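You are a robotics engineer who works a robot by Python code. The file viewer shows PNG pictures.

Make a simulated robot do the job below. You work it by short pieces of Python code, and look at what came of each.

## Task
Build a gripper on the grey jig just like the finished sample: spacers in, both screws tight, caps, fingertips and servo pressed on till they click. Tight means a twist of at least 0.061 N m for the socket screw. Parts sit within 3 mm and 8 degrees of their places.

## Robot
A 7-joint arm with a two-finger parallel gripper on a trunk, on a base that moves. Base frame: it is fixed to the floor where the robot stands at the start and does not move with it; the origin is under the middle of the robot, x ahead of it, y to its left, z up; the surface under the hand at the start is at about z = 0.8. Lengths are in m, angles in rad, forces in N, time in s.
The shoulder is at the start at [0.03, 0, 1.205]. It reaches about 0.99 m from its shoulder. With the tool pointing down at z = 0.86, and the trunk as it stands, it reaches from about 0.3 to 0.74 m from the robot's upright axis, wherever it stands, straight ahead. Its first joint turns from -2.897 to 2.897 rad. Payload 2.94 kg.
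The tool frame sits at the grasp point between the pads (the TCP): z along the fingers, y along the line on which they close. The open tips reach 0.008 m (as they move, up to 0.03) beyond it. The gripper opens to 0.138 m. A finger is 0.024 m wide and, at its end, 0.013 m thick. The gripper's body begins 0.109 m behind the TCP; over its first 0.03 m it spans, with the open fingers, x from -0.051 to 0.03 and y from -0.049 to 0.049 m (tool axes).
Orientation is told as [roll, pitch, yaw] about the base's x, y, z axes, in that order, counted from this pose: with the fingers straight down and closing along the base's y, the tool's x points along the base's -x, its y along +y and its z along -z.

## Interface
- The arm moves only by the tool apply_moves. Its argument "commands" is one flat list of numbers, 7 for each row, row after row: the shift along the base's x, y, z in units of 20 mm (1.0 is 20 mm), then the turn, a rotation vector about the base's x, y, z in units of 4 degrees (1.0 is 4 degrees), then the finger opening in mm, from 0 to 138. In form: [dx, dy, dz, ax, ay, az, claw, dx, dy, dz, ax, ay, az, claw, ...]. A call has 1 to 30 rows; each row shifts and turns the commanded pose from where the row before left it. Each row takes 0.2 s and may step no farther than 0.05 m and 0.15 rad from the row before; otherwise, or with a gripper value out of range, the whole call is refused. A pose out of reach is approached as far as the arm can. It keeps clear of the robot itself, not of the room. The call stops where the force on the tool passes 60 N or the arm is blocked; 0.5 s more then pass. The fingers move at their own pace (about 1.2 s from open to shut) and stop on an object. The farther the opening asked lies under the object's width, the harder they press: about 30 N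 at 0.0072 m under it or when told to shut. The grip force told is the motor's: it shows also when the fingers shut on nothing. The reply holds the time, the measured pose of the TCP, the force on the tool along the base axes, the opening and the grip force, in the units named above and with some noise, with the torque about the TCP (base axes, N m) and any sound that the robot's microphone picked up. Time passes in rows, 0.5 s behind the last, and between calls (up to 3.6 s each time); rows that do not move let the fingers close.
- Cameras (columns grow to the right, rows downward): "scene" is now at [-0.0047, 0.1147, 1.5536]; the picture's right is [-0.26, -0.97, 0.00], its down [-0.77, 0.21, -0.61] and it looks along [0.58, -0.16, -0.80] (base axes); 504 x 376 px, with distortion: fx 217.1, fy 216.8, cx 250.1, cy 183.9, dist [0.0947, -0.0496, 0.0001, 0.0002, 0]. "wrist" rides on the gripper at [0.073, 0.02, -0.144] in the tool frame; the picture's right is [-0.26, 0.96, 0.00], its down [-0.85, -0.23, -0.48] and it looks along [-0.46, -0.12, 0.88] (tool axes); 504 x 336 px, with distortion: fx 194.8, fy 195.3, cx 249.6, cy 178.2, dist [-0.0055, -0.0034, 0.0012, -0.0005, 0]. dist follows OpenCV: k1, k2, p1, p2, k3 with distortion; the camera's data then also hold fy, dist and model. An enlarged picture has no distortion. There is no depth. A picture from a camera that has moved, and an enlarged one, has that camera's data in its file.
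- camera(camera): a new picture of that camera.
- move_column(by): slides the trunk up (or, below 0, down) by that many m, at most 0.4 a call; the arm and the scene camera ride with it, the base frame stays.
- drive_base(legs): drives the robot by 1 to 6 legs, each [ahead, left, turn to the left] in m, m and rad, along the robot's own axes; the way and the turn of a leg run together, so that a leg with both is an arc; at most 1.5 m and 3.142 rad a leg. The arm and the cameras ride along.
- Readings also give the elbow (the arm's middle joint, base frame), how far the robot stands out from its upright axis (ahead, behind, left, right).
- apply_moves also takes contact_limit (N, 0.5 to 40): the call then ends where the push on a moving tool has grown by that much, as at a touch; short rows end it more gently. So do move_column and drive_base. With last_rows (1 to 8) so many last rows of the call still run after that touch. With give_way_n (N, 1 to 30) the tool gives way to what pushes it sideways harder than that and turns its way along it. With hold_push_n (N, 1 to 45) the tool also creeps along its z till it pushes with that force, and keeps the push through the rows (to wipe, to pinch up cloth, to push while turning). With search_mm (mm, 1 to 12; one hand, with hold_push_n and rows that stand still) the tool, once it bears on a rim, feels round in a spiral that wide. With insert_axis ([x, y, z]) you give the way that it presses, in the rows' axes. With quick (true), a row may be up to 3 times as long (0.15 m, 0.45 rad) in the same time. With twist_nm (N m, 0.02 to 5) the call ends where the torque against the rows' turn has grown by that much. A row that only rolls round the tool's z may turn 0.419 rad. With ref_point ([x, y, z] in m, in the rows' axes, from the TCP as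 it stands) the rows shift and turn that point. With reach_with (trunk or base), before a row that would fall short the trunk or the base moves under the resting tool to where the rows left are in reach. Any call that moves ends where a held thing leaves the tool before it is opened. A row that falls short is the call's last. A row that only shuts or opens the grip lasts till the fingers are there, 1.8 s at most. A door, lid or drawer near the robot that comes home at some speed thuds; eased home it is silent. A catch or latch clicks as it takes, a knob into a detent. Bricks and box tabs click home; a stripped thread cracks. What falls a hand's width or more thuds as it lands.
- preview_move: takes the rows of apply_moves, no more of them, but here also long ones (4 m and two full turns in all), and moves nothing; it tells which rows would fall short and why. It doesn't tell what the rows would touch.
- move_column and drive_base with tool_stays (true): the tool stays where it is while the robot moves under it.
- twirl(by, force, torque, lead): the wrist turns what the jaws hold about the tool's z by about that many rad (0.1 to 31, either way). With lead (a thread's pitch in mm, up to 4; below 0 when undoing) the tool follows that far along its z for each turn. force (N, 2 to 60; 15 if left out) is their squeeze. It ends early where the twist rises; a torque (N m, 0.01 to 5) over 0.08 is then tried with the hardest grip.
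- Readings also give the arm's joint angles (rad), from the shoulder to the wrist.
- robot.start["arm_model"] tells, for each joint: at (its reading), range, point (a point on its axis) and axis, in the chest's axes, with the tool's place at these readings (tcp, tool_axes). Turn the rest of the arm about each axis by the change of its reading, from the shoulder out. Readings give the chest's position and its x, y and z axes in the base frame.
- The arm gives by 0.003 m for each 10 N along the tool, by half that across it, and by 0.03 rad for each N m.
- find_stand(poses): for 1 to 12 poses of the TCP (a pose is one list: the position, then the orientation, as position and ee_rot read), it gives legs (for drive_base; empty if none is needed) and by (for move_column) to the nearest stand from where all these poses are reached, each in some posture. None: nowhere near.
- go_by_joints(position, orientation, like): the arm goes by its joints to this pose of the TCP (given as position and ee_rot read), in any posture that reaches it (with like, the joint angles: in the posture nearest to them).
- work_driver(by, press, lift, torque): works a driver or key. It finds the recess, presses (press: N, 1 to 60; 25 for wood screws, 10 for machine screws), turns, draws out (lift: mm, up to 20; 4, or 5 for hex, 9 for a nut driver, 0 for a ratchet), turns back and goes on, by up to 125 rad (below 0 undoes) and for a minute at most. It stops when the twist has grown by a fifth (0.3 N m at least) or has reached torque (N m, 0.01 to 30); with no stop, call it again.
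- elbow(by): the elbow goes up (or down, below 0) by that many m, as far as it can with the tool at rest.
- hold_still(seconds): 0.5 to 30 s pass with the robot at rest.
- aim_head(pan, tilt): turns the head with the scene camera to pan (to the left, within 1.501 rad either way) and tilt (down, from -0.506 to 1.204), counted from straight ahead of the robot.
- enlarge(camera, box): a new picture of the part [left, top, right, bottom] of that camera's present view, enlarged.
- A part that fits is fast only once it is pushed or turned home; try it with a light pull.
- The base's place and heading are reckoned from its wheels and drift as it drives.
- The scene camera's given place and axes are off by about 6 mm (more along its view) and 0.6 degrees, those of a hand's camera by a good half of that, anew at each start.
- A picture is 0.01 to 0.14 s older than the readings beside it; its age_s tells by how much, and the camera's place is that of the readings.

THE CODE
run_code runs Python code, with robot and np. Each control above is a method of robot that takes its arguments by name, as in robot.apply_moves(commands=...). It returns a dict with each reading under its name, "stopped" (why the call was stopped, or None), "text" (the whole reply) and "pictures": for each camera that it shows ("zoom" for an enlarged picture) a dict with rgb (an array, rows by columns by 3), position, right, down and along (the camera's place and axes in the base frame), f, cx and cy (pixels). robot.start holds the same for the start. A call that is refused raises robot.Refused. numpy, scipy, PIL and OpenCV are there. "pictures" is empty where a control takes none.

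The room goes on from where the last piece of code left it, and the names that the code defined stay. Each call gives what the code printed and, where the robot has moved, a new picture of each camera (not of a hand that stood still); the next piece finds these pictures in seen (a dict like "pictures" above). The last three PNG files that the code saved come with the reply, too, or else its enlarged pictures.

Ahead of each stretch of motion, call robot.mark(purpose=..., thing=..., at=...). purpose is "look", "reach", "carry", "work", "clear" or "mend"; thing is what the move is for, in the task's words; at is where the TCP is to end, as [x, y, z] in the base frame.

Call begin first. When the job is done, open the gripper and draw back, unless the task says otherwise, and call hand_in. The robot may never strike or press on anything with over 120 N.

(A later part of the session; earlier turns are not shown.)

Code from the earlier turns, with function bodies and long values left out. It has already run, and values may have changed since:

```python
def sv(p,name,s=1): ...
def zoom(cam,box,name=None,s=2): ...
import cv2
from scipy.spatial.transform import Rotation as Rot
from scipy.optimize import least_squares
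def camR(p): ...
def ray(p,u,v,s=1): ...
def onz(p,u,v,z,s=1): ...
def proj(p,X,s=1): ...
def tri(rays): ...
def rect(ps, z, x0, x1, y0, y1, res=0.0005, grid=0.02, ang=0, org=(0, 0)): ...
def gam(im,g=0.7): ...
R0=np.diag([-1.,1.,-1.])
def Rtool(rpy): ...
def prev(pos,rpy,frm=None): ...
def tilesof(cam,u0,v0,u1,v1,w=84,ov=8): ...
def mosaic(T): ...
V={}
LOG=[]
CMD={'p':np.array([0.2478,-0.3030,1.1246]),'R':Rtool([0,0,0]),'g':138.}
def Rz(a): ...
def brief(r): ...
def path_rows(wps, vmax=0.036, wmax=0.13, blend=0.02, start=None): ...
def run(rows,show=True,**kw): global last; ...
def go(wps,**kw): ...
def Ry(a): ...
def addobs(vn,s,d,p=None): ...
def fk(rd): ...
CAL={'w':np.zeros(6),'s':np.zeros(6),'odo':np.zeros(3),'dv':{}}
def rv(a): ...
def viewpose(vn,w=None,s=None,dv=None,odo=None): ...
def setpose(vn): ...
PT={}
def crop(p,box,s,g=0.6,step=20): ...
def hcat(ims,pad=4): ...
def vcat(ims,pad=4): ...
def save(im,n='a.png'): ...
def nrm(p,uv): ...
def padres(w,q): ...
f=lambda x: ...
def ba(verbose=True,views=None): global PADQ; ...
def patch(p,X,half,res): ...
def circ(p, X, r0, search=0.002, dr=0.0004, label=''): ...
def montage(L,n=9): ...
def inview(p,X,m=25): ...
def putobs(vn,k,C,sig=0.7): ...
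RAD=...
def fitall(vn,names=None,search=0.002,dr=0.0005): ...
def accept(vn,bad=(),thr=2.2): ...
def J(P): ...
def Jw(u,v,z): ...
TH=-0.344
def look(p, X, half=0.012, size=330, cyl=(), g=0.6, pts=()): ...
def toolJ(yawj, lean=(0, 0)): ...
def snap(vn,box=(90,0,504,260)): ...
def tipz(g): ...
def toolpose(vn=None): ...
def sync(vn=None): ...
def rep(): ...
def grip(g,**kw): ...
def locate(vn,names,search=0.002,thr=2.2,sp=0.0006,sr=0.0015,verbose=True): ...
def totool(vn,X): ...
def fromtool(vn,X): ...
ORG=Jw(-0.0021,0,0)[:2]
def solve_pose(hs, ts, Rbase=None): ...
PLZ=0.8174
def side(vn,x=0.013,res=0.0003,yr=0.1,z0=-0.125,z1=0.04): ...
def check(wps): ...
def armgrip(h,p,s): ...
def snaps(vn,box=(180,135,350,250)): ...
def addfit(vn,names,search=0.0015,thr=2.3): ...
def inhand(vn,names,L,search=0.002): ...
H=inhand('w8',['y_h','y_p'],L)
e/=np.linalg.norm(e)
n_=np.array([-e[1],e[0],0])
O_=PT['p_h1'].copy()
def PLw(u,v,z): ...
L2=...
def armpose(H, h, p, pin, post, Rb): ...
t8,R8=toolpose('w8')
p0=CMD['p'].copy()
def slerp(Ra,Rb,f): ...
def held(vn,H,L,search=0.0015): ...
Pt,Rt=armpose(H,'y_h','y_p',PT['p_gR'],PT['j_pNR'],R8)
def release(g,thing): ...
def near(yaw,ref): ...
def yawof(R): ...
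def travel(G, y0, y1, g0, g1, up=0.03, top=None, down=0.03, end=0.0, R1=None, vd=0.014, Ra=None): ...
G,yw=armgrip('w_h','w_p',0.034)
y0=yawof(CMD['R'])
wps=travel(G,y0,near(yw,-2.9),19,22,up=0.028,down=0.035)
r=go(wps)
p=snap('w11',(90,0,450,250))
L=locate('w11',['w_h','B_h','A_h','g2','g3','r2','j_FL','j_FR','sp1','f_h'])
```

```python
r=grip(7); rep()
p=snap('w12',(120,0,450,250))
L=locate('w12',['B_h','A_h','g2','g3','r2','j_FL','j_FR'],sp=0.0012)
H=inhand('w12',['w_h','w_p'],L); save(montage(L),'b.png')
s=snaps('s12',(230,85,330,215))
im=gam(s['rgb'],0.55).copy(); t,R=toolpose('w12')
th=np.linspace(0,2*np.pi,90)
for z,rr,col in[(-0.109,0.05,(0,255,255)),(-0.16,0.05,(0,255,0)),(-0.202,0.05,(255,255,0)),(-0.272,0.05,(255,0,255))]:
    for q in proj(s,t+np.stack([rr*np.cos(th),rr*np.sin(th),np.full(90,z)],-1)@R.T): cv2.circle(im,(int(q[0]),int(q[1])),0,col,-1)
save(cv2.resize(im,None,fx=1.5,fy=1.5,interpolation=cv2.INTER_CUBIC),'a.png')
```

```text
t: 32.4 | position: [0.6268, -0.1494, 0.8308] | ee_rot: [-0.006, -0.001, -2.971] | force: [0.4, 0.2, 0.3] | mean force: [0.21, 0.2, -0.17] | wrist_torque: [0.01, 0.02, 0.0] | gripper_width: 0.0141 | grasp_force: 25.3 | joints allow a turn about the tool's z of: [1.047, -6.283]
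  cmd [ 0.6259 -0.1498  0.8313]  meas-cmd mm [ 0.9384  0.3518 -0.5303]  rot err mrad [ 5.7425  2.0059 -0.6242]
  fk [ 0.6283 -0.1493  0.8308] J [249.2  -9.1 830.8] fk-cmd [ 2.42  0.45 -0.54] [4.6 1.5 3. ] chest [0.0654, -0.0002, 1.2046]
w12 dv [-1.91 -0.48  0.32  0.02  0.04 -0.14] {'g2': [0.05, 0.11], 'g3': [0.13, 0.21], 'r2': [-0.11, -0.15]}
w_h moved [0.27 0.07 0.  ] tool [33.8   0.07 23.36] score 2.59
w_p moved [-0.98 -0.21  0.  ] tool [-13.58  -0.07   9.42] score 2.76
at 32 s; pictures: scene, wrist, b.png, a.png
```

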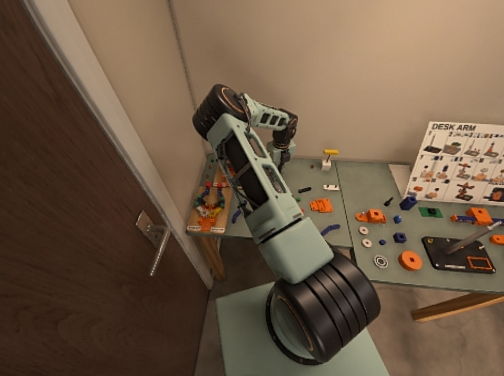

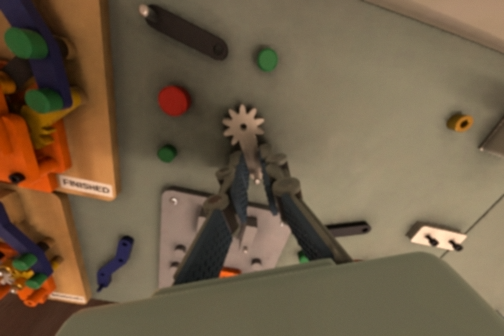

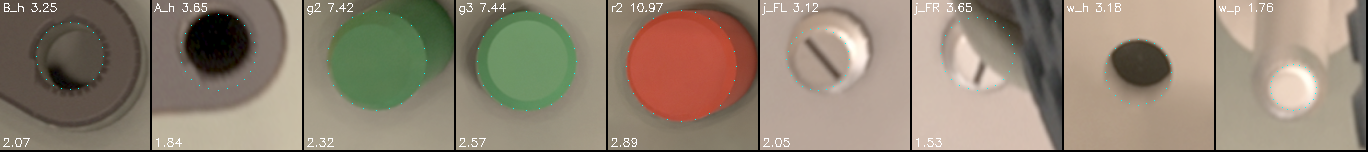

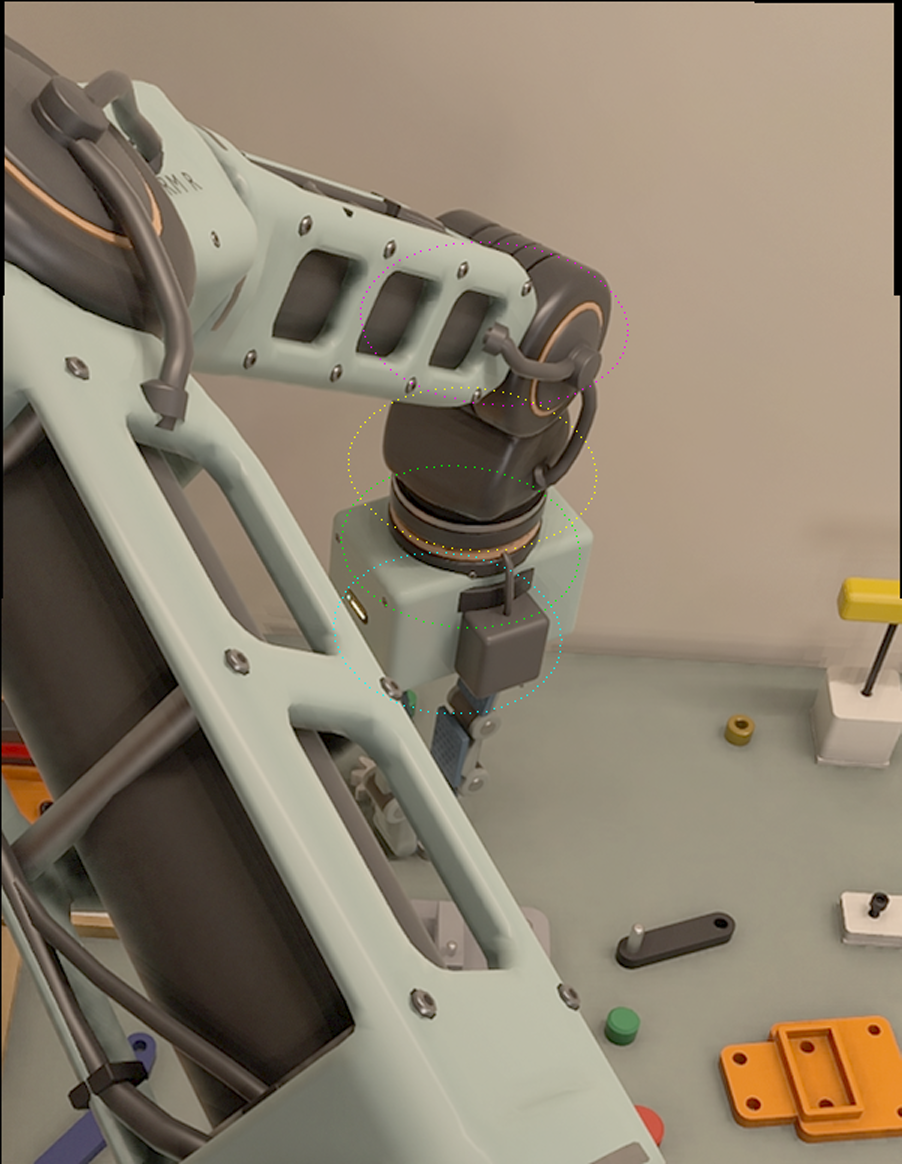

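```python
t12,R12=toolpose('w12'); sync('w12')
for k,d in dict(p_gL=(-.25,-.05),p_gR=(-.25,0),p_lL=(-.42,-.05),p_lR=(-.42,.0)).items(): PT[k]=Jw(*(J(PT[k])+np.r_[d,0]/1000))
Pt,Rt=armpose(H,'w_h','w_p',PT['p_gL'],PT['j_pNL'],R12); print(Pt,J(Pt))
robot.mark(purpose='carry',thing='white gear arm',at=list(Pt))
wps=travel(Pt,near(yawof(CMD['R']),-2.9),near(yawof(Rt),0.5),7,7,up=0.04,down=0.042,end=0.029,top=0.90,R1=Rt,vd=0.01)
check(wps); r=go(wps); rep(); print(r['joint angles'],r['elbow'])
p=snap('w13',(100,0,450,250)); sv(p,'a.png',0.6)
for k in('p_gL','p_gR','p_lL','p_lR'): RAD[k]=1.65
L=locate('w13',['p_h1','p_bL','p_bR','p_gR','p_lR','p_lL','j_NL','j_NR','FA_1','FA_2','FA_3','br_l1','br_l2','FB_1','FB_2','FB_3'],sp=0.0012)
H2=held('w13',H,L); save(montage(L),'b.png'); print(J(PT['p_gL'])*1000)
```

```text
[ 0.4837 -0.0443  0.8488] [0.0777 0.0411 0.8488]
19 rows: every row is in reach
t: 39.7 | position: [0.4841, -0.045, 0.8783] | ee_rot: [-0.001, -0.007, 0.501] | force: [0.0, -0.1, -0.4] | wrist_torque: [0.0, 0.01, -0.02] | gripper_width: 0.0141 | grasp_force: 25.9 | joints allow a turn about the tool's z of: [4.712, -3.491]
  cmd [ 0.4837 -0.0443  0.8778]  meas-cmd mm [ 0.3947 -0.7359  0.5153]  rot err mrad [ 6.3416 -3.6182 -5.5547]
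  fk [ 0.4855 -0.0455  0.8782] J [ 79.7  40.5 878.2] fk-cmd [ 1.75 -1.2   0.38] [ 6.  -4.7 -5.7] chest [0.0654, -0.0002, 1.2046]
[-0.099, 0.667, -0.246, 2.162, 0.459, 0.354, -1.03] [0.3425, 0.0168, 1.4672]
w13 dv [-2.07  1.42 -0.37 -1.45  0.56 -1.17] {'p_h1': [0.07, -0.06], 'p_bL': [0.6, 0.07], 'p_bR': [-0.12, -0.09], 'p_gR': [-0.05, -0.01], 'p_lR': [-0.01, 0.06], 'p_lL': [0.1, 0.08], 'j_NL': [0.01, -0.16], 'FA_2': [-0.2, 0.0], 'FA_3': [-0.09, -0.06]}
w_h slip [-0.07 -0.05  0.  ] J [ 55.    16.03 854.21] 3.22
w_p slip [ 1.61  0.26 -0.01] J [ 85.16  50.25 868.46] 1.52
[ 55.4029  15.6275 841.4   ]
at 40 s; pictures: scene, wrist, a.png, b.png
```

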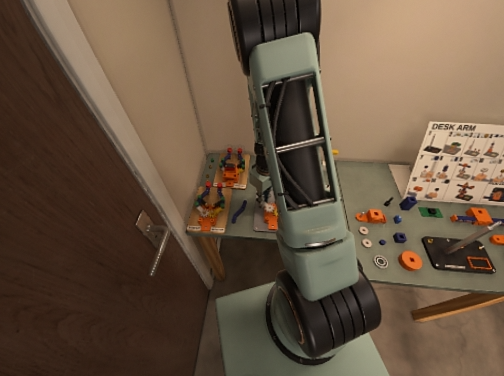

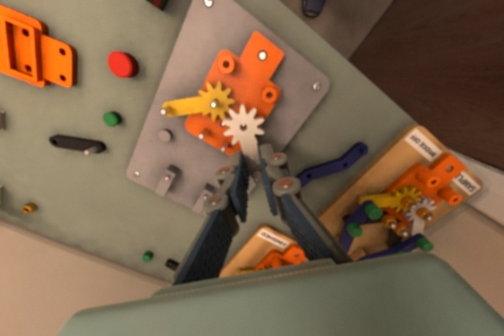

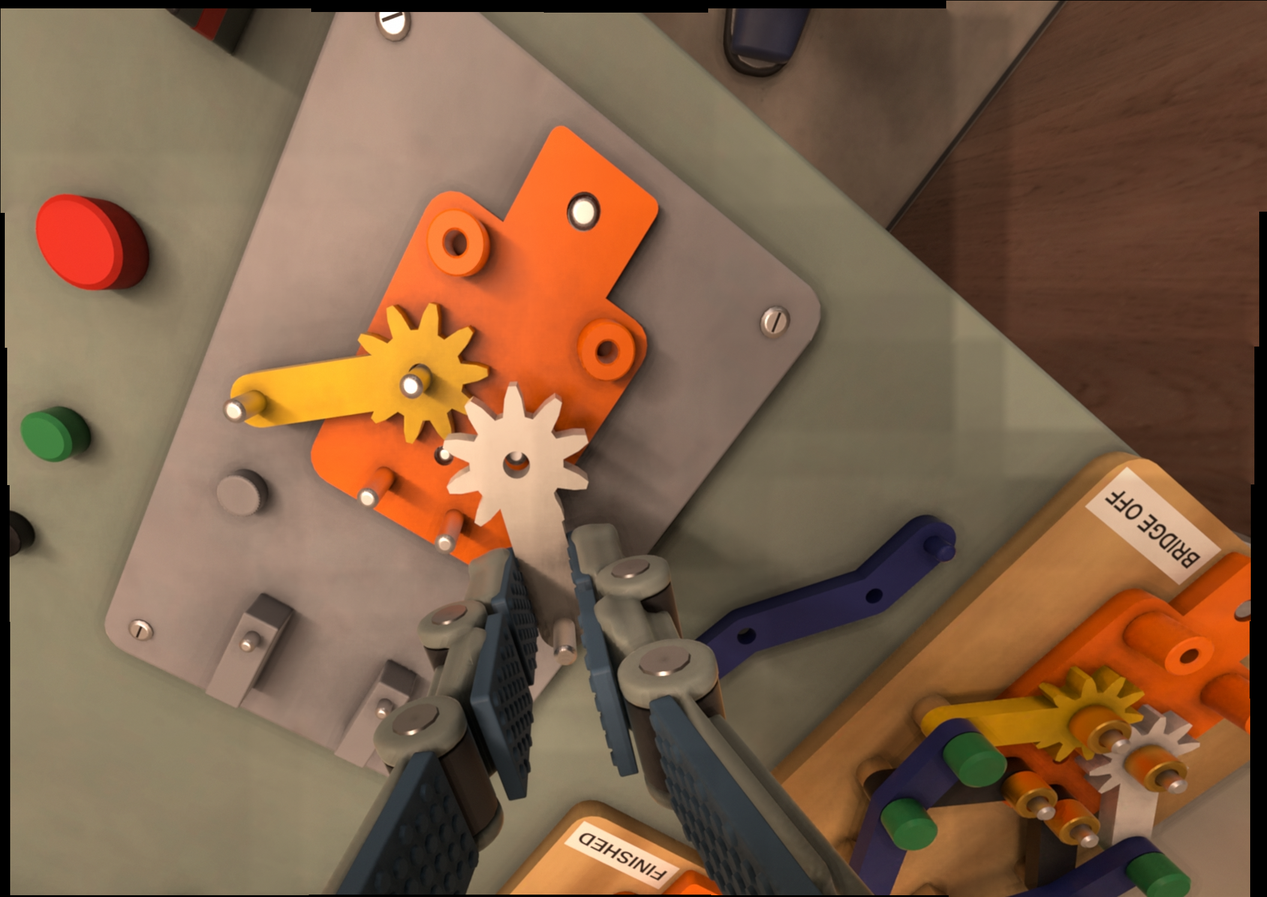

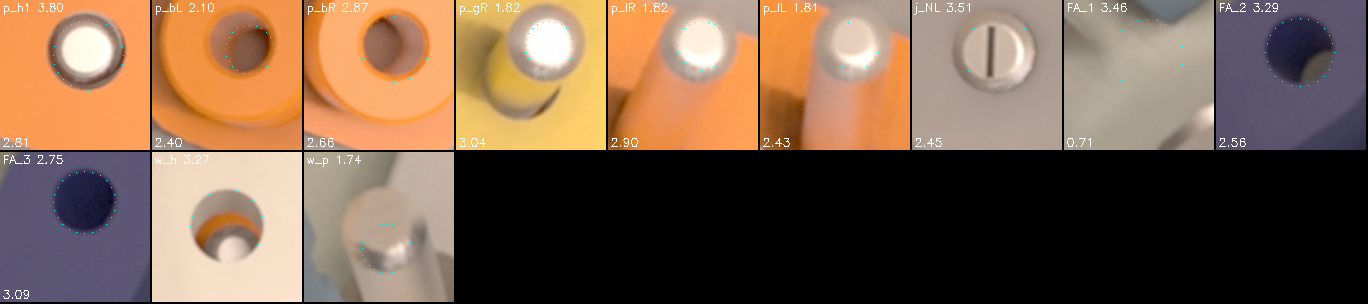

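```python
DV0=np.array([-0.0019,0.0005,0,0,0,0.])
def locate(vn,names,search=0.0022,thr=2.2,sp=0.0009,sr=0.0015,verbose=True):
    global DV0
    if vn not in CAL['dv']: CAL['dv'][vn]=DV0.copy()
    setpose(vn); d0=DV0.copy()
    for it,se in enumerate((search,0.0008)):
        L=[];O=[];X=[];nm=[]
        for k in names:
            if not inview(V[vn],PT[k],30): continue
            C,r,s,vis=circ(V[vn],PT[k],RAD[k]/1000,se,0.0002,k); cv2.putText(vis,'%.2f'%s,(2,146),0,0.4,(255,255,255),1); L.append(vis)
            if s>thr: O.append(nrm(V[vn],proj(V[vn],C))); X.append(PT[k]); nm.append(k)
        if not O: print('no features'); return L
        O=np.array(O);X=np.array(X); wt=np.array([0.0004 if k[0] in 'gr' or k.startswith(('j_F','j_N')) else 0.00018 for k in nm])
        def f(dv,det=False):
            o,Rc=viewpose(vn,dv=dv); c=(X-o)@Rc; e=(c[:,:2]/c[:,2:]-O)*c[:,2:]
            if det: return e*1000
            return np.r_[(e/wt[:,None]).ravel(),(dv[:3]-d0[:3])/[sp,sp,0.0005],dv[3:]/sr]
        S=least_squares(f,CAL['dv'][vn],x_scale=0.001,loss='soft_l1',f_scale=2.0); CAL['dv'][vn]=S.x; setpose(vn)
    if verbose: print(vn,'dv',(S.x*1000).round(2),{k:q.round(2).tolist() for k,q in zip(nm,f(S.x,True))})
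    DV0=np.r_[0.5*(d0[:2]+S.x[:2]),0,0,0,0]
    return L
def toolpose(vn=None):
    if vn is None: t,R=fk(LOG[-1]); return t+DV0[:3],R
    t,R=fk(V[vn]['rd']); dv=CAL['dv'].get(vn,DV0); return t+dv[:3],rv(dv[3:])@R
def rep():
    pf,Rf=toolpose(); print('  est',pf,'J',(J(pf)*1000).round(1),'est-cmd',((pf-CMD['p'])*1000).round(2),(Rot.from_matrix(Rf@CMD['R'].T).as_rotvec()*1000).round(1),'chest',LOG[-1]['chest position'],'base',LOG[-1]['robot x, y, heading'])
L=locate('w13',['p_h1','p_bL','p_bR','p_gR','p_lR','p_lL','j_NL','FA_2','FA_3'])
H2=held('w13',{'w_h':H['w_h']},L); save(montage(L),'b.png'); print(J(PT['p_gL'])*1000)
Wh=fromtool('w13',H2['w_h'])
A=rect([V['w13']],PLZ+.008,0.025,0.10,-0.06,0.06,res=0.00012,grid=0,ang=TH,org=ORG)
B=rect([V['w13']],Wh[2],0.025,0.10,-0.06,0.06,res=0.00012,grid=0,ang=TH,org=ORG+(Wh-PT['p_gL'])[:2])
m=(B[...,2].astype(int)>150)&(B[...,1]>170); cs,_=cv2.findContours(m.astype(np.uint8),cv2.RETR_LIST,cv2.CHAIN_APPROX_NONE)
A=A.copy(); cv2.drawContours(A,[c for c in cs if len(c)>80],-1,(0,255,255),1); save(A,'a.png')
C,r_,s,vis=circ(V['w13'],Jw(.086,-.0505,PLZ+.023),.00165,.002,.0002); print('yellow pin',J(C)*1000,s)
```

```text
w13 dv [-2.44  1.3  -0.18 -1.5   0.   -0.98] {'p_h1': [-0.0, -0.15], 'p_bL': [-0.01, -0.45], 'p_bR': [0.03, -0.17], 'p_gR': [0.02, 0.12], 'p_lR': [0.11, 0.18], 'p_lL': [0.26, 0.17], 'j_NL': [-0.02, 0.21], 'FA_2': [-0.2, 0.02], 'FA_3': [-0.15, 0.07]}
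w_h slip [-0.07 -0.05  0.  ] J [ 54.71  15.79 854.38] 3.22
[ 55.4029  15.6275 841.4   ]
yellow pin [ 85.2957 -50.7459 840.4   ] 3.2072456706289074
at 40 s; pictures: b.png, a.png
```

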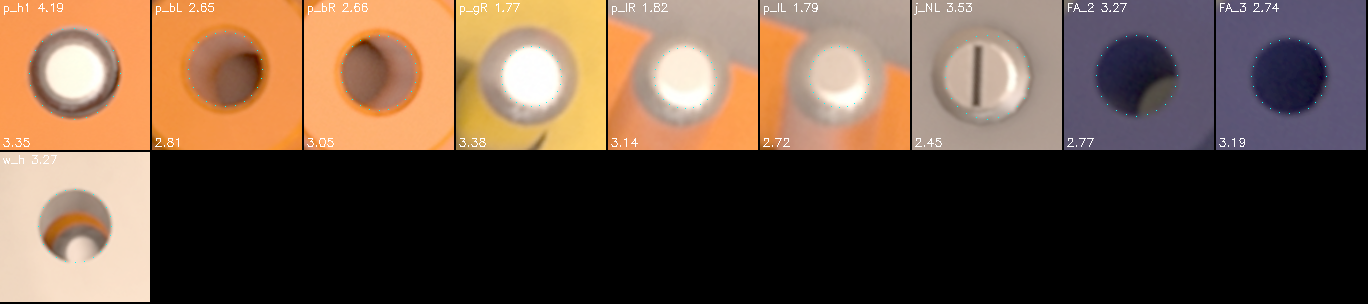

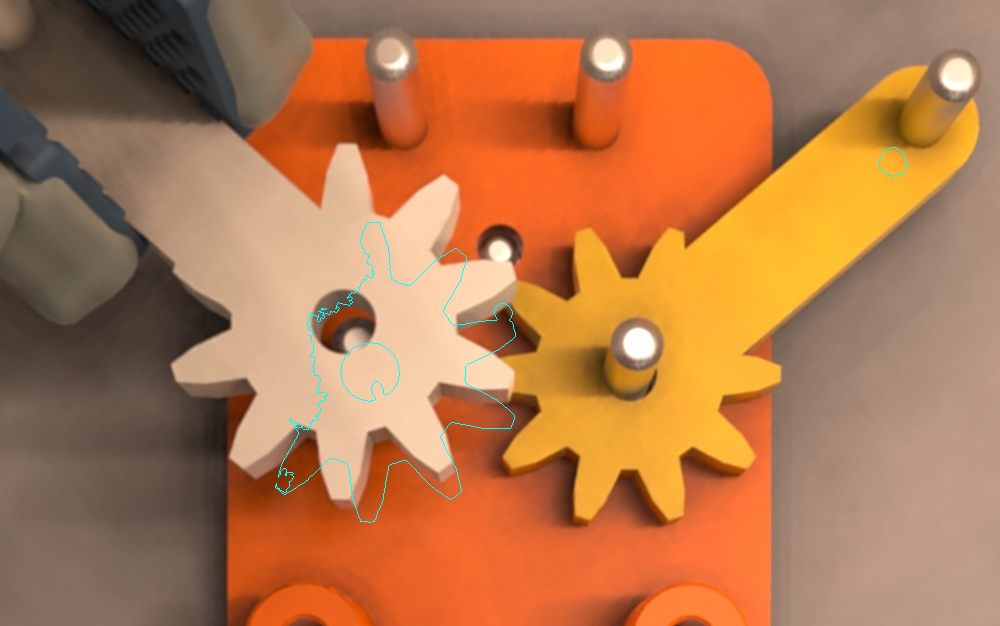

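```python
H={'w_h':H2['w_h'],'w_p':H2['w_h']+[-0.046,-0.0001,-0.015]}
sync('w13')
Pt,Rt=armpose(H,'w_h','w_p',PT['p_gL'],PT['p_gL']+Rz(TH)@[0.030,0.035,0],R12)
r=go([(Pt+[0,0,0.026],Rt,7,0.003),(Pt+[0,0,-0.0003],Rt,7,0.0045)],contact_limit=6); rep()
p=snap('w14',(100,30,450,250)); sv(p,'a.png',0.6)
L=locate('w14',['p_h1','p_bL','p_bR','p_gR','p_gL','p_lR','p_lL','FA_2','FA_3'])
print('gear top J',J(fromtool('w14',H['w_h']))*1000,J(fromtool('w14',H['w_p']))*1000); save(montage(L),'b.png')
```

```text
t: 41.9 | position: [0.4844, -0.0444, 0.8551] | ee_rot: [-0.003, 0.006, 0.523] | force: [-0.5, 0.9, 0.1] | wrist_torque: [0.0, 0.0, -0.04] | gripper_width: 0.0141 | grasp_force: 25.7 | joints allow a turn about the tool's z of: [4.712, -3.491] | stopped in row 9: the force on the tool changed by as much as was asked; the commanded pose now lies on the row's line, as far along as the tool got
  cmd [ 0.4844 -0.0444  0.8551]  meas-cmd mm [0. 0. 0.]  rot err mrad [-1.8017  6.7714  4.2187]
  est [ 0.4836 -0.0445  0.8553] J [ 77.6  40.8 855.3] est-cmd [-0.79 -0.06  0.15] [-1.9  5.8  3.2] chest [0.0655, -0.0002, 1.2045] base [0.0646, 0.0015, -0.002]
w14 dv [-1.61  1.25  0.16 -2.07 -0.44 -0.91] {'p_h1': [-0.22, -0.48], 'p_bL': [-0.01, -0.76], 'p_bR': [-0.14, -0.2], 'p_gR': [0.04, 0.1], 'p_gL': [0.28, -0.01], 'p_lR': [0.32, 0.33], 'p_lL': [0.5, 0.18], 'FA_2': [-0.29, 0.19], 'FA_3': [-0.3, 0.18]}
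gear top J [ 56.1583  15.4922 832.2485] [ 86.0624  50.56   846.9796]
at 42 s; pictures: scene, wrist, a.png, b.png
```

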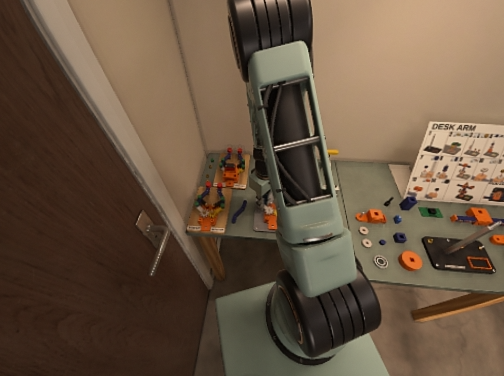

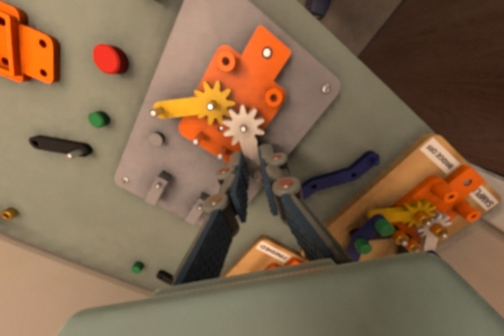

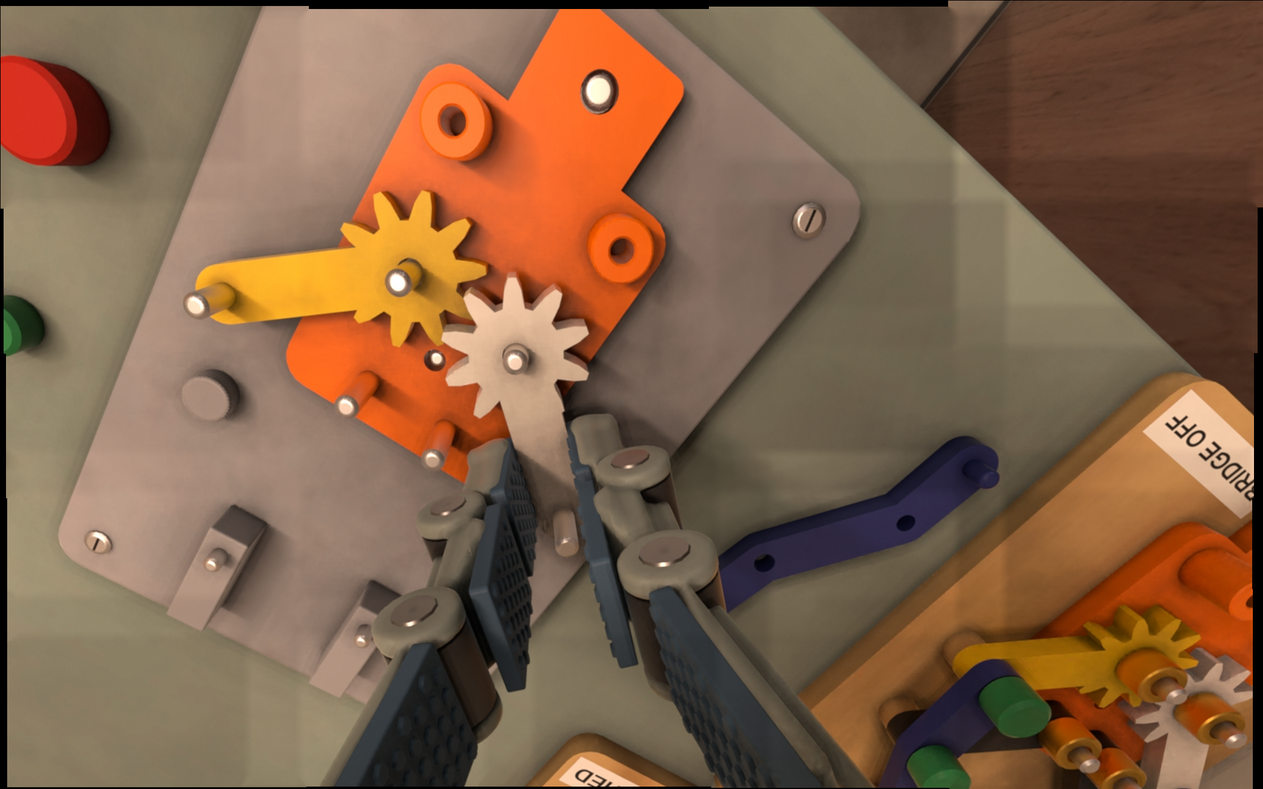

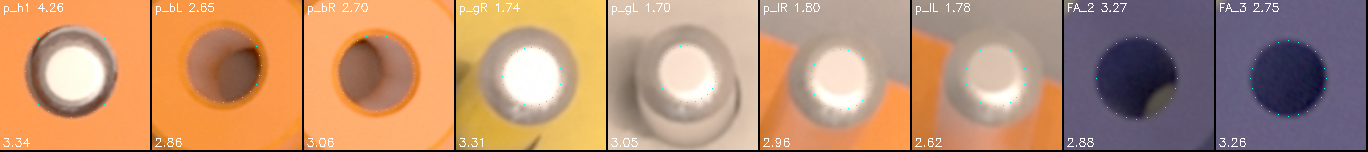

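```python
sync('w14'); Rc=CMD['R'].copy()
tgt=CMD['p']+np.r_[(Rz(TH)@[-0.0003,0.0001,0])[:2],0]; tgt[2]=Pt[2]-0.0003
r=go([(tgt,Rc,7,0.002)],contact_limit=8); rep()
p=snap('w15',(100,30,450,250)); sv(p,'a.png',0.6)
L=locate('w15',['p_h1','p_bL','p_bR','p_gR','p_gL','p_lR','p_lL','FA_2','FA_3'])
print('gear top J',J(fromtool('w15',H['w_h']))*1000,J(fromtool('w15',H['w_p']))*1000)
save(gam(rect([V['w15']],PLZ+.008,0.025,0.10,-0.06,0.06,res=0.00012,grid=0,ang=TH,org=ORG)),'b.png')
```

```text
t: 43.2 | position: [0.4845, -0.0446, 0.8497] | ee_rot: [-0.004, 0.005, 0.524] | force: [0.3, 0.0, 2.0] | wrist_torque: [0.01, -0.06, 0.03] | gripper_width: 0.0141 | grasp_force: 25.6 | joints allow a turn about the tool's z of: [4.712, -3.491]
  cmd [ 0.4839 -0.0439  0.8485]  meas-cmd mm [ 0.5792 -0.6803  1.215 ]  rot err mrad [1.8424 0.0835 2.9477]
  est [ 0.4834 -0.0435  0.8494] J [ 77.1  41.7 849.4] est-cmd [-0.54  0.47  0.87] [ 1.9 -0.7  3.4] chest [0.0652, -0.0002, 1.2046] base [0.0646, 0.0015, -0.002]
w15 dv [-1.33  0.6  -0.01 -2.84 -0.23 -1.08] {'p_h1': [-0.18, -0.3], 'p_bL': [0.03, -0.65], 'p_bR': [-0.06, -0.2], 'p_gR': [0.01, 0.08], 'p_gL': [0.25, 0.06], 'p_lR': [0.18, 0.24], 'p_lL': [0.39, 0.21], 'FA_2': [-0.33, 0.09], 'FA_3': [-0.28, 0.14]}
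gear top J [ 55.9667  15.5275 826.1713] [ 85.7725  50.6716 840.9197]
at 43 s; pictures: scene, wrist, a.png, b.png
```

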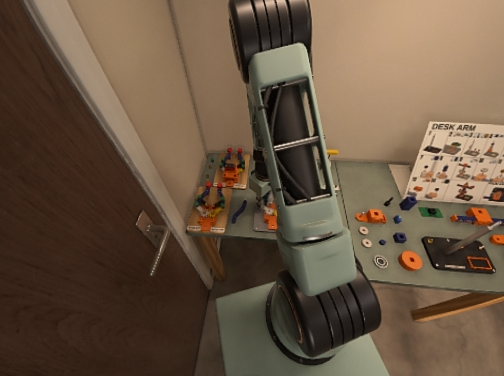

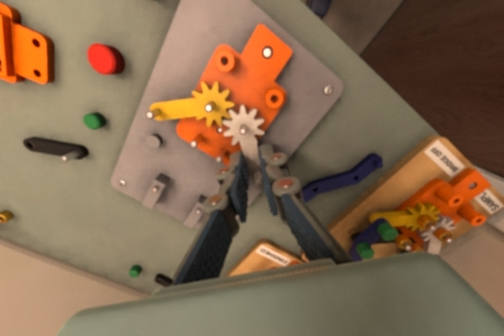

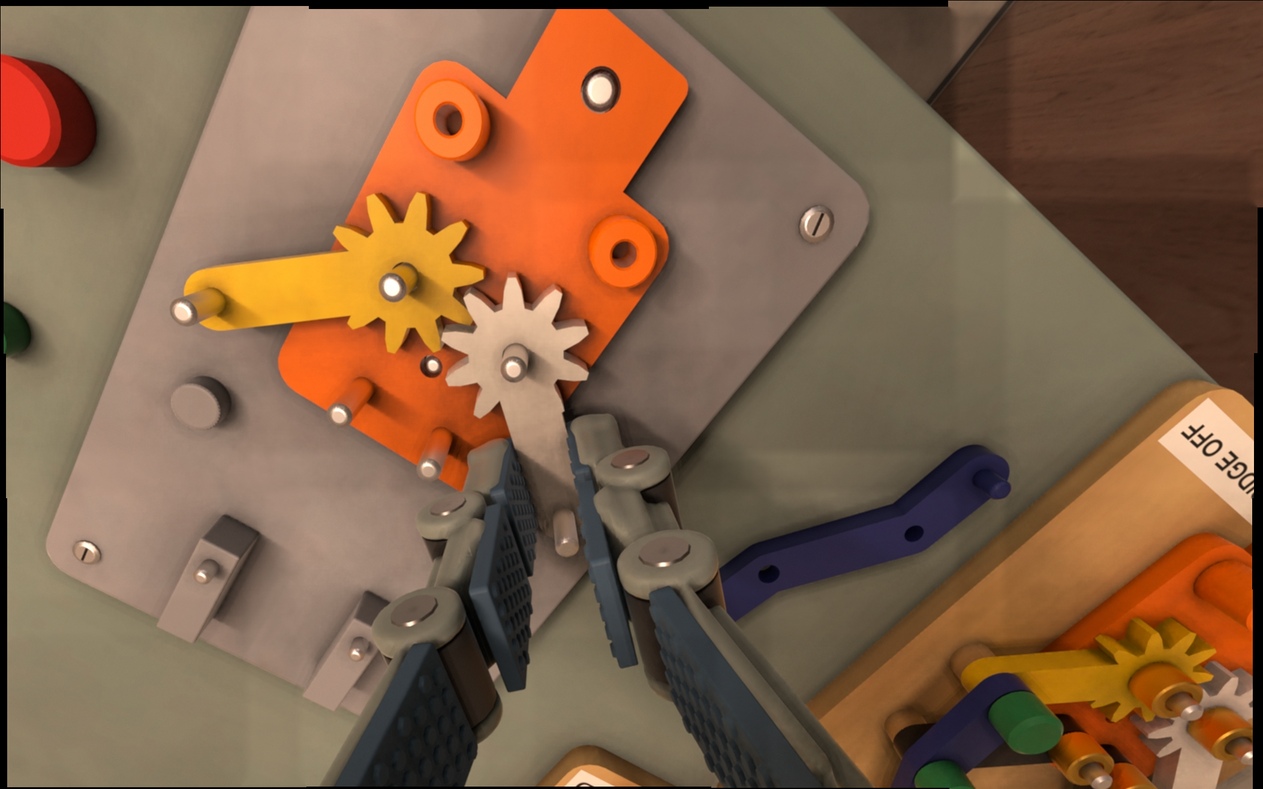

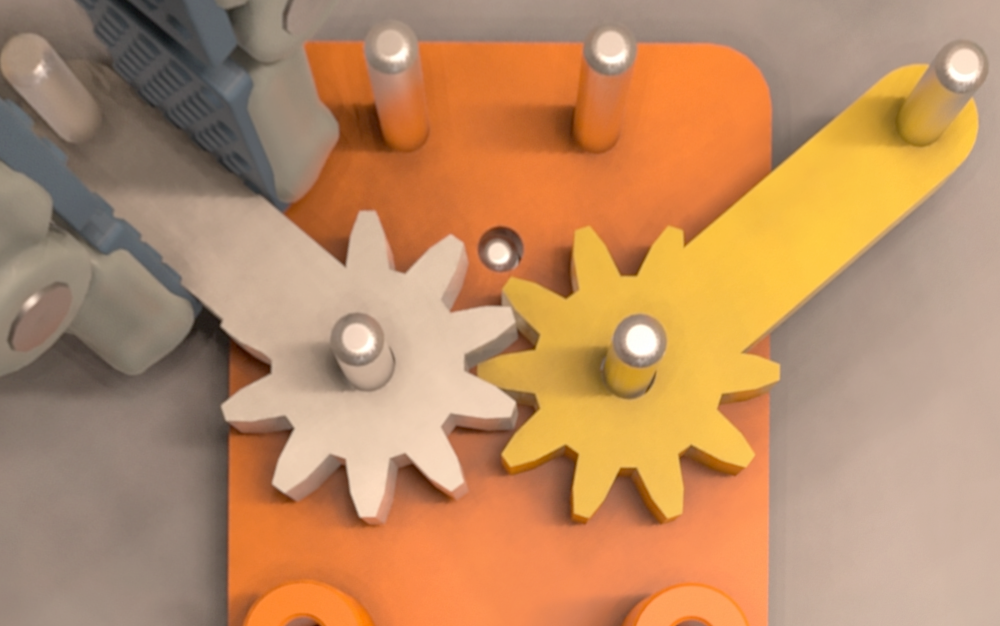

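```python
for k,vs in dict(A_p=['w3','w7','w8'],B_p=['w3','w11']).items():
    for v in vs:
        X=PT[k].copy(); X[2]=0.8227; C,r_,s,vis=circ(V[v],X,.00165,.002,.0002); print(k,v,(J(C)*1000).round(2),'%.2f'%s, np.linalg.norm((C-PT[k[0]+'_h'])[:2]))
        if v in('w7','w11'): best=C
    PT[k]=best
G,yw=armgrip('A_h','A_p',0.047); print(G,yw,J(G))
release(18,'white gear arm')
y0=yawof(CMD['R']); wps=travel(G,y0,near(yw,1.5),18,22,up=0.028,down=0.035)
check(wps)
robot.mark(purpose='reach',thing='black link (left)',at=list(G))
r=go(wps); rep(); print(r['joint angles'],r['elbow'])
p=snap('w16',(90,0,450,250)); sv(p,'a.png',0.6)
L=locate('w16',['A_h','br_s1','br_s2','br_l1','br_l2','sp1','g1','j_FR','p_h1','p_bR'])
print((totool('w16',PT['A_h'])*1000),(totool('w16',PT['A_p'])*1000)); save(montage(L),'b.png')
```

```text
A_p w3 [ 179.18 -111.36  822.7 ] 3.36 0.04615944378560314
A_p w7 [ 178.84 -110.06  822.7 ] 2.07 0.04749439808267244
A_p w8 [ 178.62 -110.12  822.7 ] 1.92 0.047517351562602485
B_p w3 [334.3   81.65 822.7 ] 2.40 0.045177057473899725
B_p w11 [335.44  83.13 822.7 ] 1.89 0.04683251441099232
[ 0.528  -0.2211  0.8313] 1.6258481031016006 [ 0.179  -0.1105  0.8313]
15 rows: every row is in reach
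t: 47.2 | position: [0.5284, -0.2218, 0.8304] | ee_rot: [0.002, -0.003, 1.623] | force: [-0.2, -0.7, 0.6] | wrist_torque: [0.02, 0.01, -0.01] | gripper_width: 0.022 | grasp_force: 0.1 | joints allow a turn about the tool's z of: [5.934, -1.745]
  cmd [ 0.528  -0.2211  0.8313]  meas-cmd mm [ 0.3703 -0.6629 -0.9303]  rot err mrad [ 2.8885  2.1579 -2.8451]
  est [ 0.5258 -0.2214  0.8308] J [ 177.  -111.5  830.8] est-cmd [-2.24 -0.29 -0.5 ] [ 1.4  0.8 -2.7] chest [0.0635, -0.0003, 1.2048] base [0.0646, 0.0015, -0.002]
[0.475, 0.899, 0.003, 1.787, -0.003, 0.457, -2.094] [0.3637, -0.1371, 1.4036]
w16 dv [ 0.73  0.59  0.66 -0.27  0.44  0.29] {'br_s1': [-0.08, -0.08], 'br_s2': [0.04, -0.09], 'br_l1': [-0.02, 0.1], 'br_l2': [-0.01, 0.12]}
[46.4882 -0.0677 23.4992] [-1.0242  0.0642  8.7964]
at 47 s; pictures: scene, wrist, a.png, b.png
```

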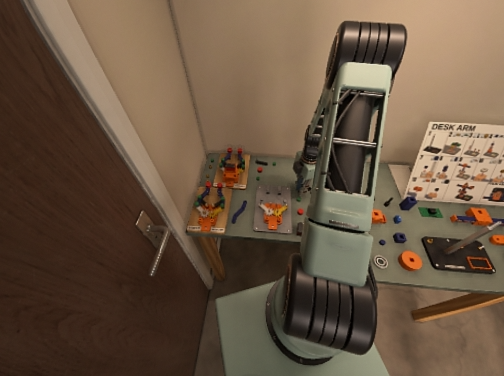

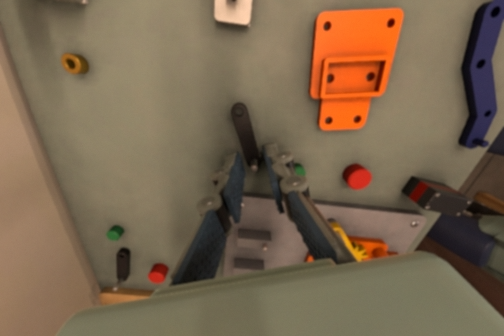

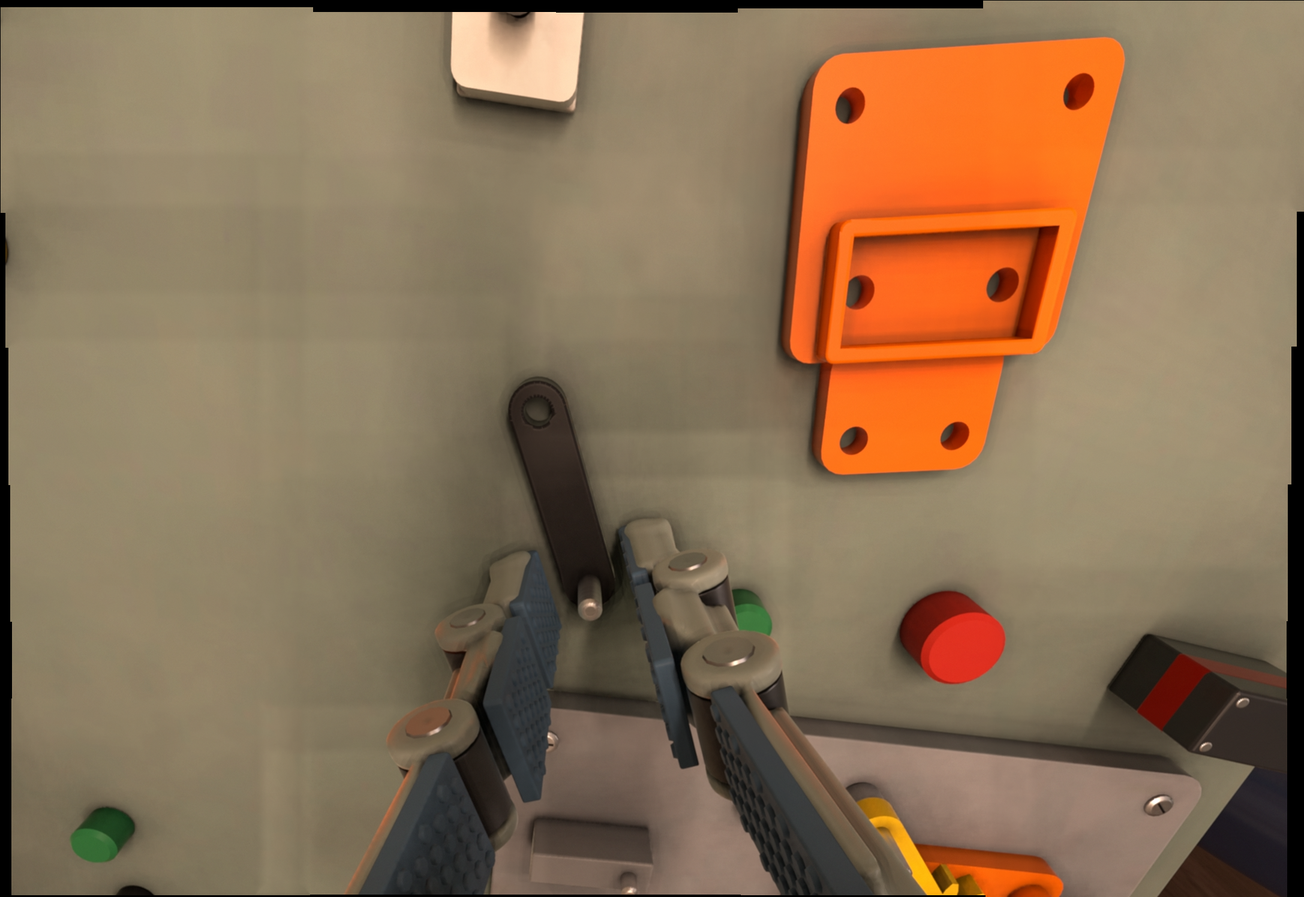

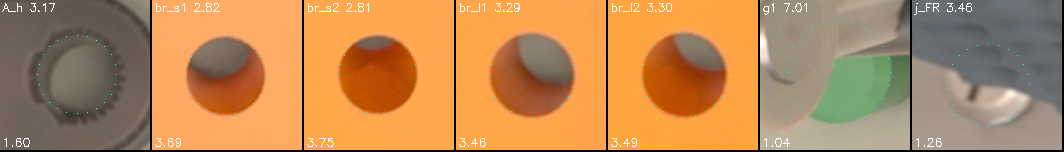

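```python
for r_ in LOG[::3]: print(r_['t'],r_['chest position'],r_['chest axes'][0],r_['chest axes'][1])
CH=np.array([0.0639,0.0002,1.2047]); CA=np.array(V['w3']['rd']['chest axes'])
_fk=fk
def fk(rd):
    rd=dict(rd)
    if np.abs(np.array(rd['chest position'])-CH).max()<0.004: rd['chest position']=CH; rd['chest axes']=CA
    return _fk(rd)
for vn in V:
    if vn[0]=='w' and vn not in('w0',):
        t0,Ra=V[vn]['fk']; t1,Rb=fk(V[vn]['rd']); dv=CAL['dv'][vn]; V[vn]['fk']=(t1,Rb)
        CAL['dv'][vn]=np.r_[dv[:3]+t0-t1,Rot.from_matrix(rv(dv[3:])@Ra@Rb.T).as_rotvec()]; print(vn,(CAL['dv'][vn]*1000).round(2))
DV0=np.zeros(6)
r=grip(6); rep()
p=snap('w17',(120,0,450,250))
L=locate('w17',['br_s1','br_s2','br_l1','br_l2'])
def toolview(vn,z,x0,x1,y0,y1,res=0.0001,g=0.5,circles=(),grid=0.005):
    # picture of the tool-frame plane z; up = +x, right = +y
    p=V[vn]; Y,X=np.meshgrid(np.arange(y0,y1,res),np.arange(x1,x0,-res))
    uv=proj(p,fromtool(vn,np.stack([X,Y,np.full_like(X,z)],-1))).astype(np.float32); im=gam(cv2.remap(p['rgb'],uv[...,0],uv[...,1],cv2.INTER_CUBIC),g)
    for gx in np.arange(np.ceil(x0/grid)*grid,x1,grid):
        c=int(round((x1-gx)/res)); cv2.line(im,(0,c),(8,c),(255,255,0),1); cv2.putText(im,'%g'%round(gx*1000,1),(10,c+4),0,0.35,(255,255,0),1)
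    for gy in np.arange(np.ceil(y0/grid)*grid,y1,grid):
        c=int(round((gy-y0)/res)); cv2.line(im,(c,0),(c,8),(255,255,0),1); cv2.putText(im,'%g'%round(gy*1000,1),(c-6,20),0,0.35,(255,255,0),1)
    for (cx,cy,r) in circles:
        for t in np.linspace(0,2*np.pi,48,endpoint=False): cv2.circle(im,(int(round((cy+r*np.sin(t)-y0)/res)),int(round((x1-cx-r*np.cos(t))/res))),0,(0,255,255),-1)
    return im
h=totool('w17',PT['A_h']); print(h*1000)
C,r_,s,vis=circ(V['w17'],np.r_[PT['A_p'][:2],0.8242],.00165,.002,.0002); L.append(vis); pp=totool('w17',C); print(pp*1000,s)
save(vcat([hcat([toolview('w17',h[2],0.034,0.058,-0.012,0.012,0.00005,circles=[(h[0],h[1],.00325),(h[0],h[1],.007)]),toolview('w17',h[2],-0.02,0.058,-0.025,0.025,0.00016)]),hcat(L)]),'a.png')
```

```text
3.5 [0.0638, 0.0003, 1.2054] [1.0, -0.0005, 0.0] [0.0005, 1.0, 0.0]
8.3 [0.0638, 0.0004, 1.2047] [1.0, -0.0005, 0.0] [0.0005, 1.0, 0.0]
13.7 [0.0638, 0.0003, 1.2049] [1.0, -0.0005, 0.0] [0.0005, 1.0, 0.0]
19.8 [0.0639, 0.0003, 1.2046] [1.0, -0.0005, -0.0001] [0.0005, 1.0, 0.0]
27.2 [0.064, -0.0001, 1.2046] [1.0, -0.0005, 0.0002] [0.0005, 1.0, 0.0]
38.9 [0.0654, -0.0004, 1.2046] [1.0, -0.0005, -0.0001] [0.0005, 1.0, 0.0002]
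43.2 [0.0652, -0.0002, 1.2046] [1.0, -0.0005, 0.0001] [0.0005, 1.0, 0.0]
w1 [-0.03  0.12  0.13  0.05  0.6  -0.08]
w2 [-0.24  0.06  0.6  -0.31  0.06 -0.72]
w3 [-0.03  0.18  0.08 -0.03 -0.    0.47]
w4 [ 0.35  0.41  0.3   0.24 -0.1  -0.27]
w5 [ 0.57  0.1   0.47 -0.6  -0.01  0.1 ]
w6 [ 0.58  0.44  0.68 -0.7  -0.29  1.28]
w7 [ 0.05  0.5  -0.   -0.25 -0.29  1.47]
w8 [ 0.36  0.88 -0.15  0.56 -0.6   1.  ]
w9 [-0.49  0.22 -0.52  0.29 -0.5   0.35]
w10 [ 0.29  0.2   0.47 -0.01 -1.35  0.91]
w11 [-0.35 -0.88  0.27 -0.3   0.18  0.76]
w12 [-0.41 -0.88  0.22  0.02  0.04 -0.14]
w13 [-0.94  0.9  -0.28 -1.5   0.   -0.98]
w14 [-0.08  0.85 -0.13 -2.07 -0.24 -0.91]
w15 [ 0.    0.2  -0.07 -2.84 -0.33 -1.08]
w16 [ 0.33  0.09  0.76 -0.27  0.44  0.29]
t: 48.0 | position: [0.5284, -0.2217, 0.8304] | ee_rot: [0.0, -0.003, 1.623] | force: [1.1, 0.9, 0.2] | mean force: [0.15, -0.11, 0.15] | wrist_torque: [-0.02, 0.01, -0.05] | gripper_width: 0.0141 | grasp_force: 21.0 | joints allow a turn about the tool's z of: [5.934, -1.745]
  cmd [ 0.528  -0.2211  0.8313]  meas-cmd mm [ 0.3703 -0.5629 -0.9303]  rot err mrad [ 2.9957  0.1608 -2.8481]
  est [ 0.5278 -0.2218  0.8307] J [ 179.  -111.2  830.7] est-cmd [-0.23 -0.62 -0.6 ] [ 1.4  0.8 -2.7] chest [0.0635, -0.0002, 1.2048] base [0.0646, 0.0015, -0.002]
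w17 dv [ 0.38  0.11  0.82 -0.26  0.6   0.18] {'br_s1': [-0.09, -0.05], 'br_s2': [0.05, -0.09], 'br_l1': [0.01, 0.08], 'br_l2': [0.01, 0.11]}
[46.5074 -0.0278 23.5596]
[-0.0447 -0.0221  7.3565] 1.6987135615425941
at 48 s; pictures: scene, wrist, a.png
```

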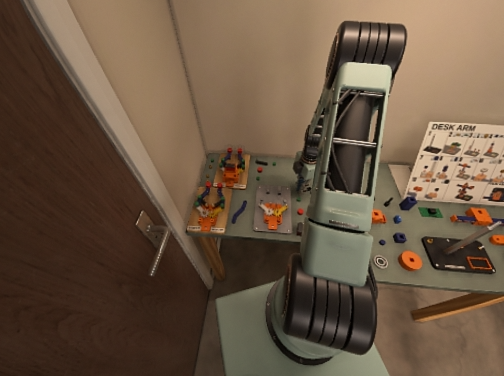

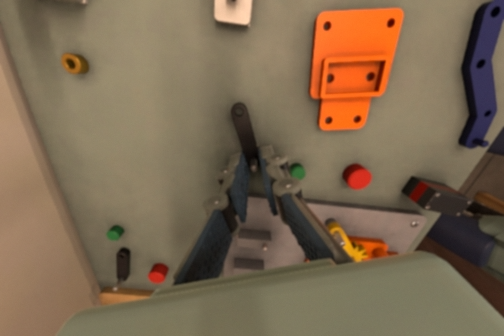

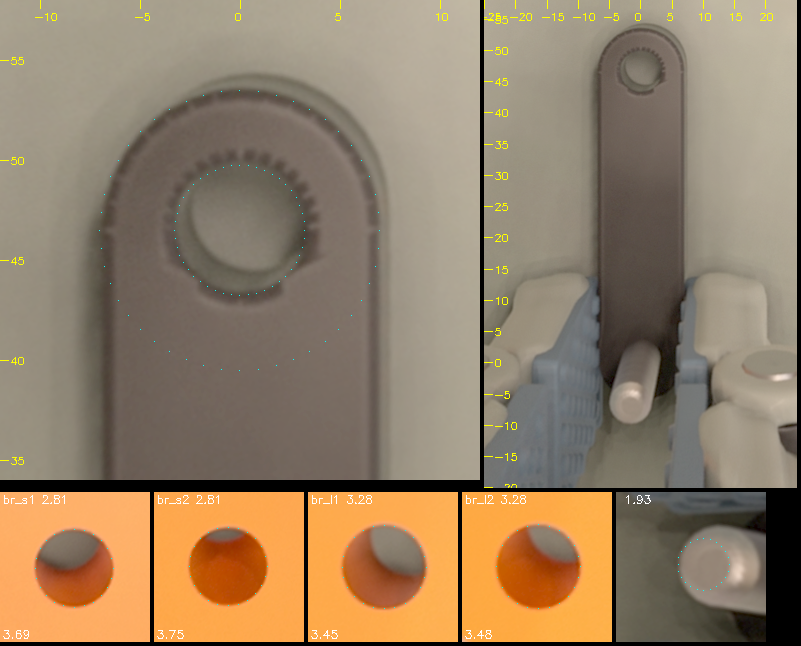

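```python
H={'A_h':h,'A_p':h+[-0.046,0,-0.0165]}
t17,R17=toolpose('w17'); sync('w17')
Pt,Rt=armpose(H,'A_h','A_p',PT['p_lL'],PT['p_lL']+Rz(TH)@[0.030,0.035,0],R17); print(Pt,J(Pt))
robot.mark(purpose='carry',thing='black link (left)',at=list(Pt))
wps=travel(Pt,yawof(CMD['R']),near(yawof(Rt),0.5),4,4,up=0.04,down=0.04,end=0.029,top=0.893,R1=Rt,vd=0.01)
check(wps); r=go(wps); rep()
p=snap('w18',(100,0,450,250)); sv(p,'a.png',0.6)
PF=['p_h1','p_bL','p_bR','p_gR','p_gL','p_lR','p_lL']
L=locate('w18',PF[:-1]+['FA_2','FA_3'])
H2=held('w18',{'A_h':h},L); save(montage(L),'b.png'); print(J(PT['p_lL'])*1000, J(fromtool('w18',h))*1000)
```

```text
[ 0.5233 -0.0517  0.849 ] [0.1175 0.0474 0.849 ]
14 rows: every row is in reach
t: 51.1 | position: [0.5239, -0.0517, 0.8782] | ee_rot: [0.003, -0.002, 0.523] | force: [-0.2, -0.5, 0.1] | wrist_torque: [-0.01, -0.01, 0.02] | gripper_width: 0.0141 | grasp_force: 21.5 | joints allow a turn about the tool's z of: [4.538, -3.316]
  cmd [ 0.5233 -0.0517  0.878 ]  meas-cmd mm [0.5713 0.007  0.1823]  rot err mrad [1.858  0.2004 4.3703]
  est [ 0.5232 -0.0517  0.8778] J [117.3  47.3 877.8] est-cmd [-0.17 -0.01 -0.22] [ 2.7 -1.5  5.9] chest [0.0635, -0.0004, 1.2045] base [0.0646, 0.0015, -0.002]
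w18 dv [-0.64  0.15  0.24 -2.78  0.49 -2.81] {'p_h1': [-0.17, -0.56], 'p_bL': [0.06, -0.61], 'p_bR': [-0.08, -0.13], 'p_gR': [0.13, 0.23], 'p_gL': [0.4, -0.01], 'p_lR': [0.33, 0.3], 'FA_2': [-0.28, 0.2], 'FA_3': [-0.32, 0.15]}
A_h slip [ 0.25  0.07 -0.  ] J [ 86.18  11.62 854.38] 2.58
[ 87.2305  12.1056 841.4   ] [ 86.3951  11.7655 854.3815]
at 51 s; pictures: scene, wrist, a.png, b.png
```

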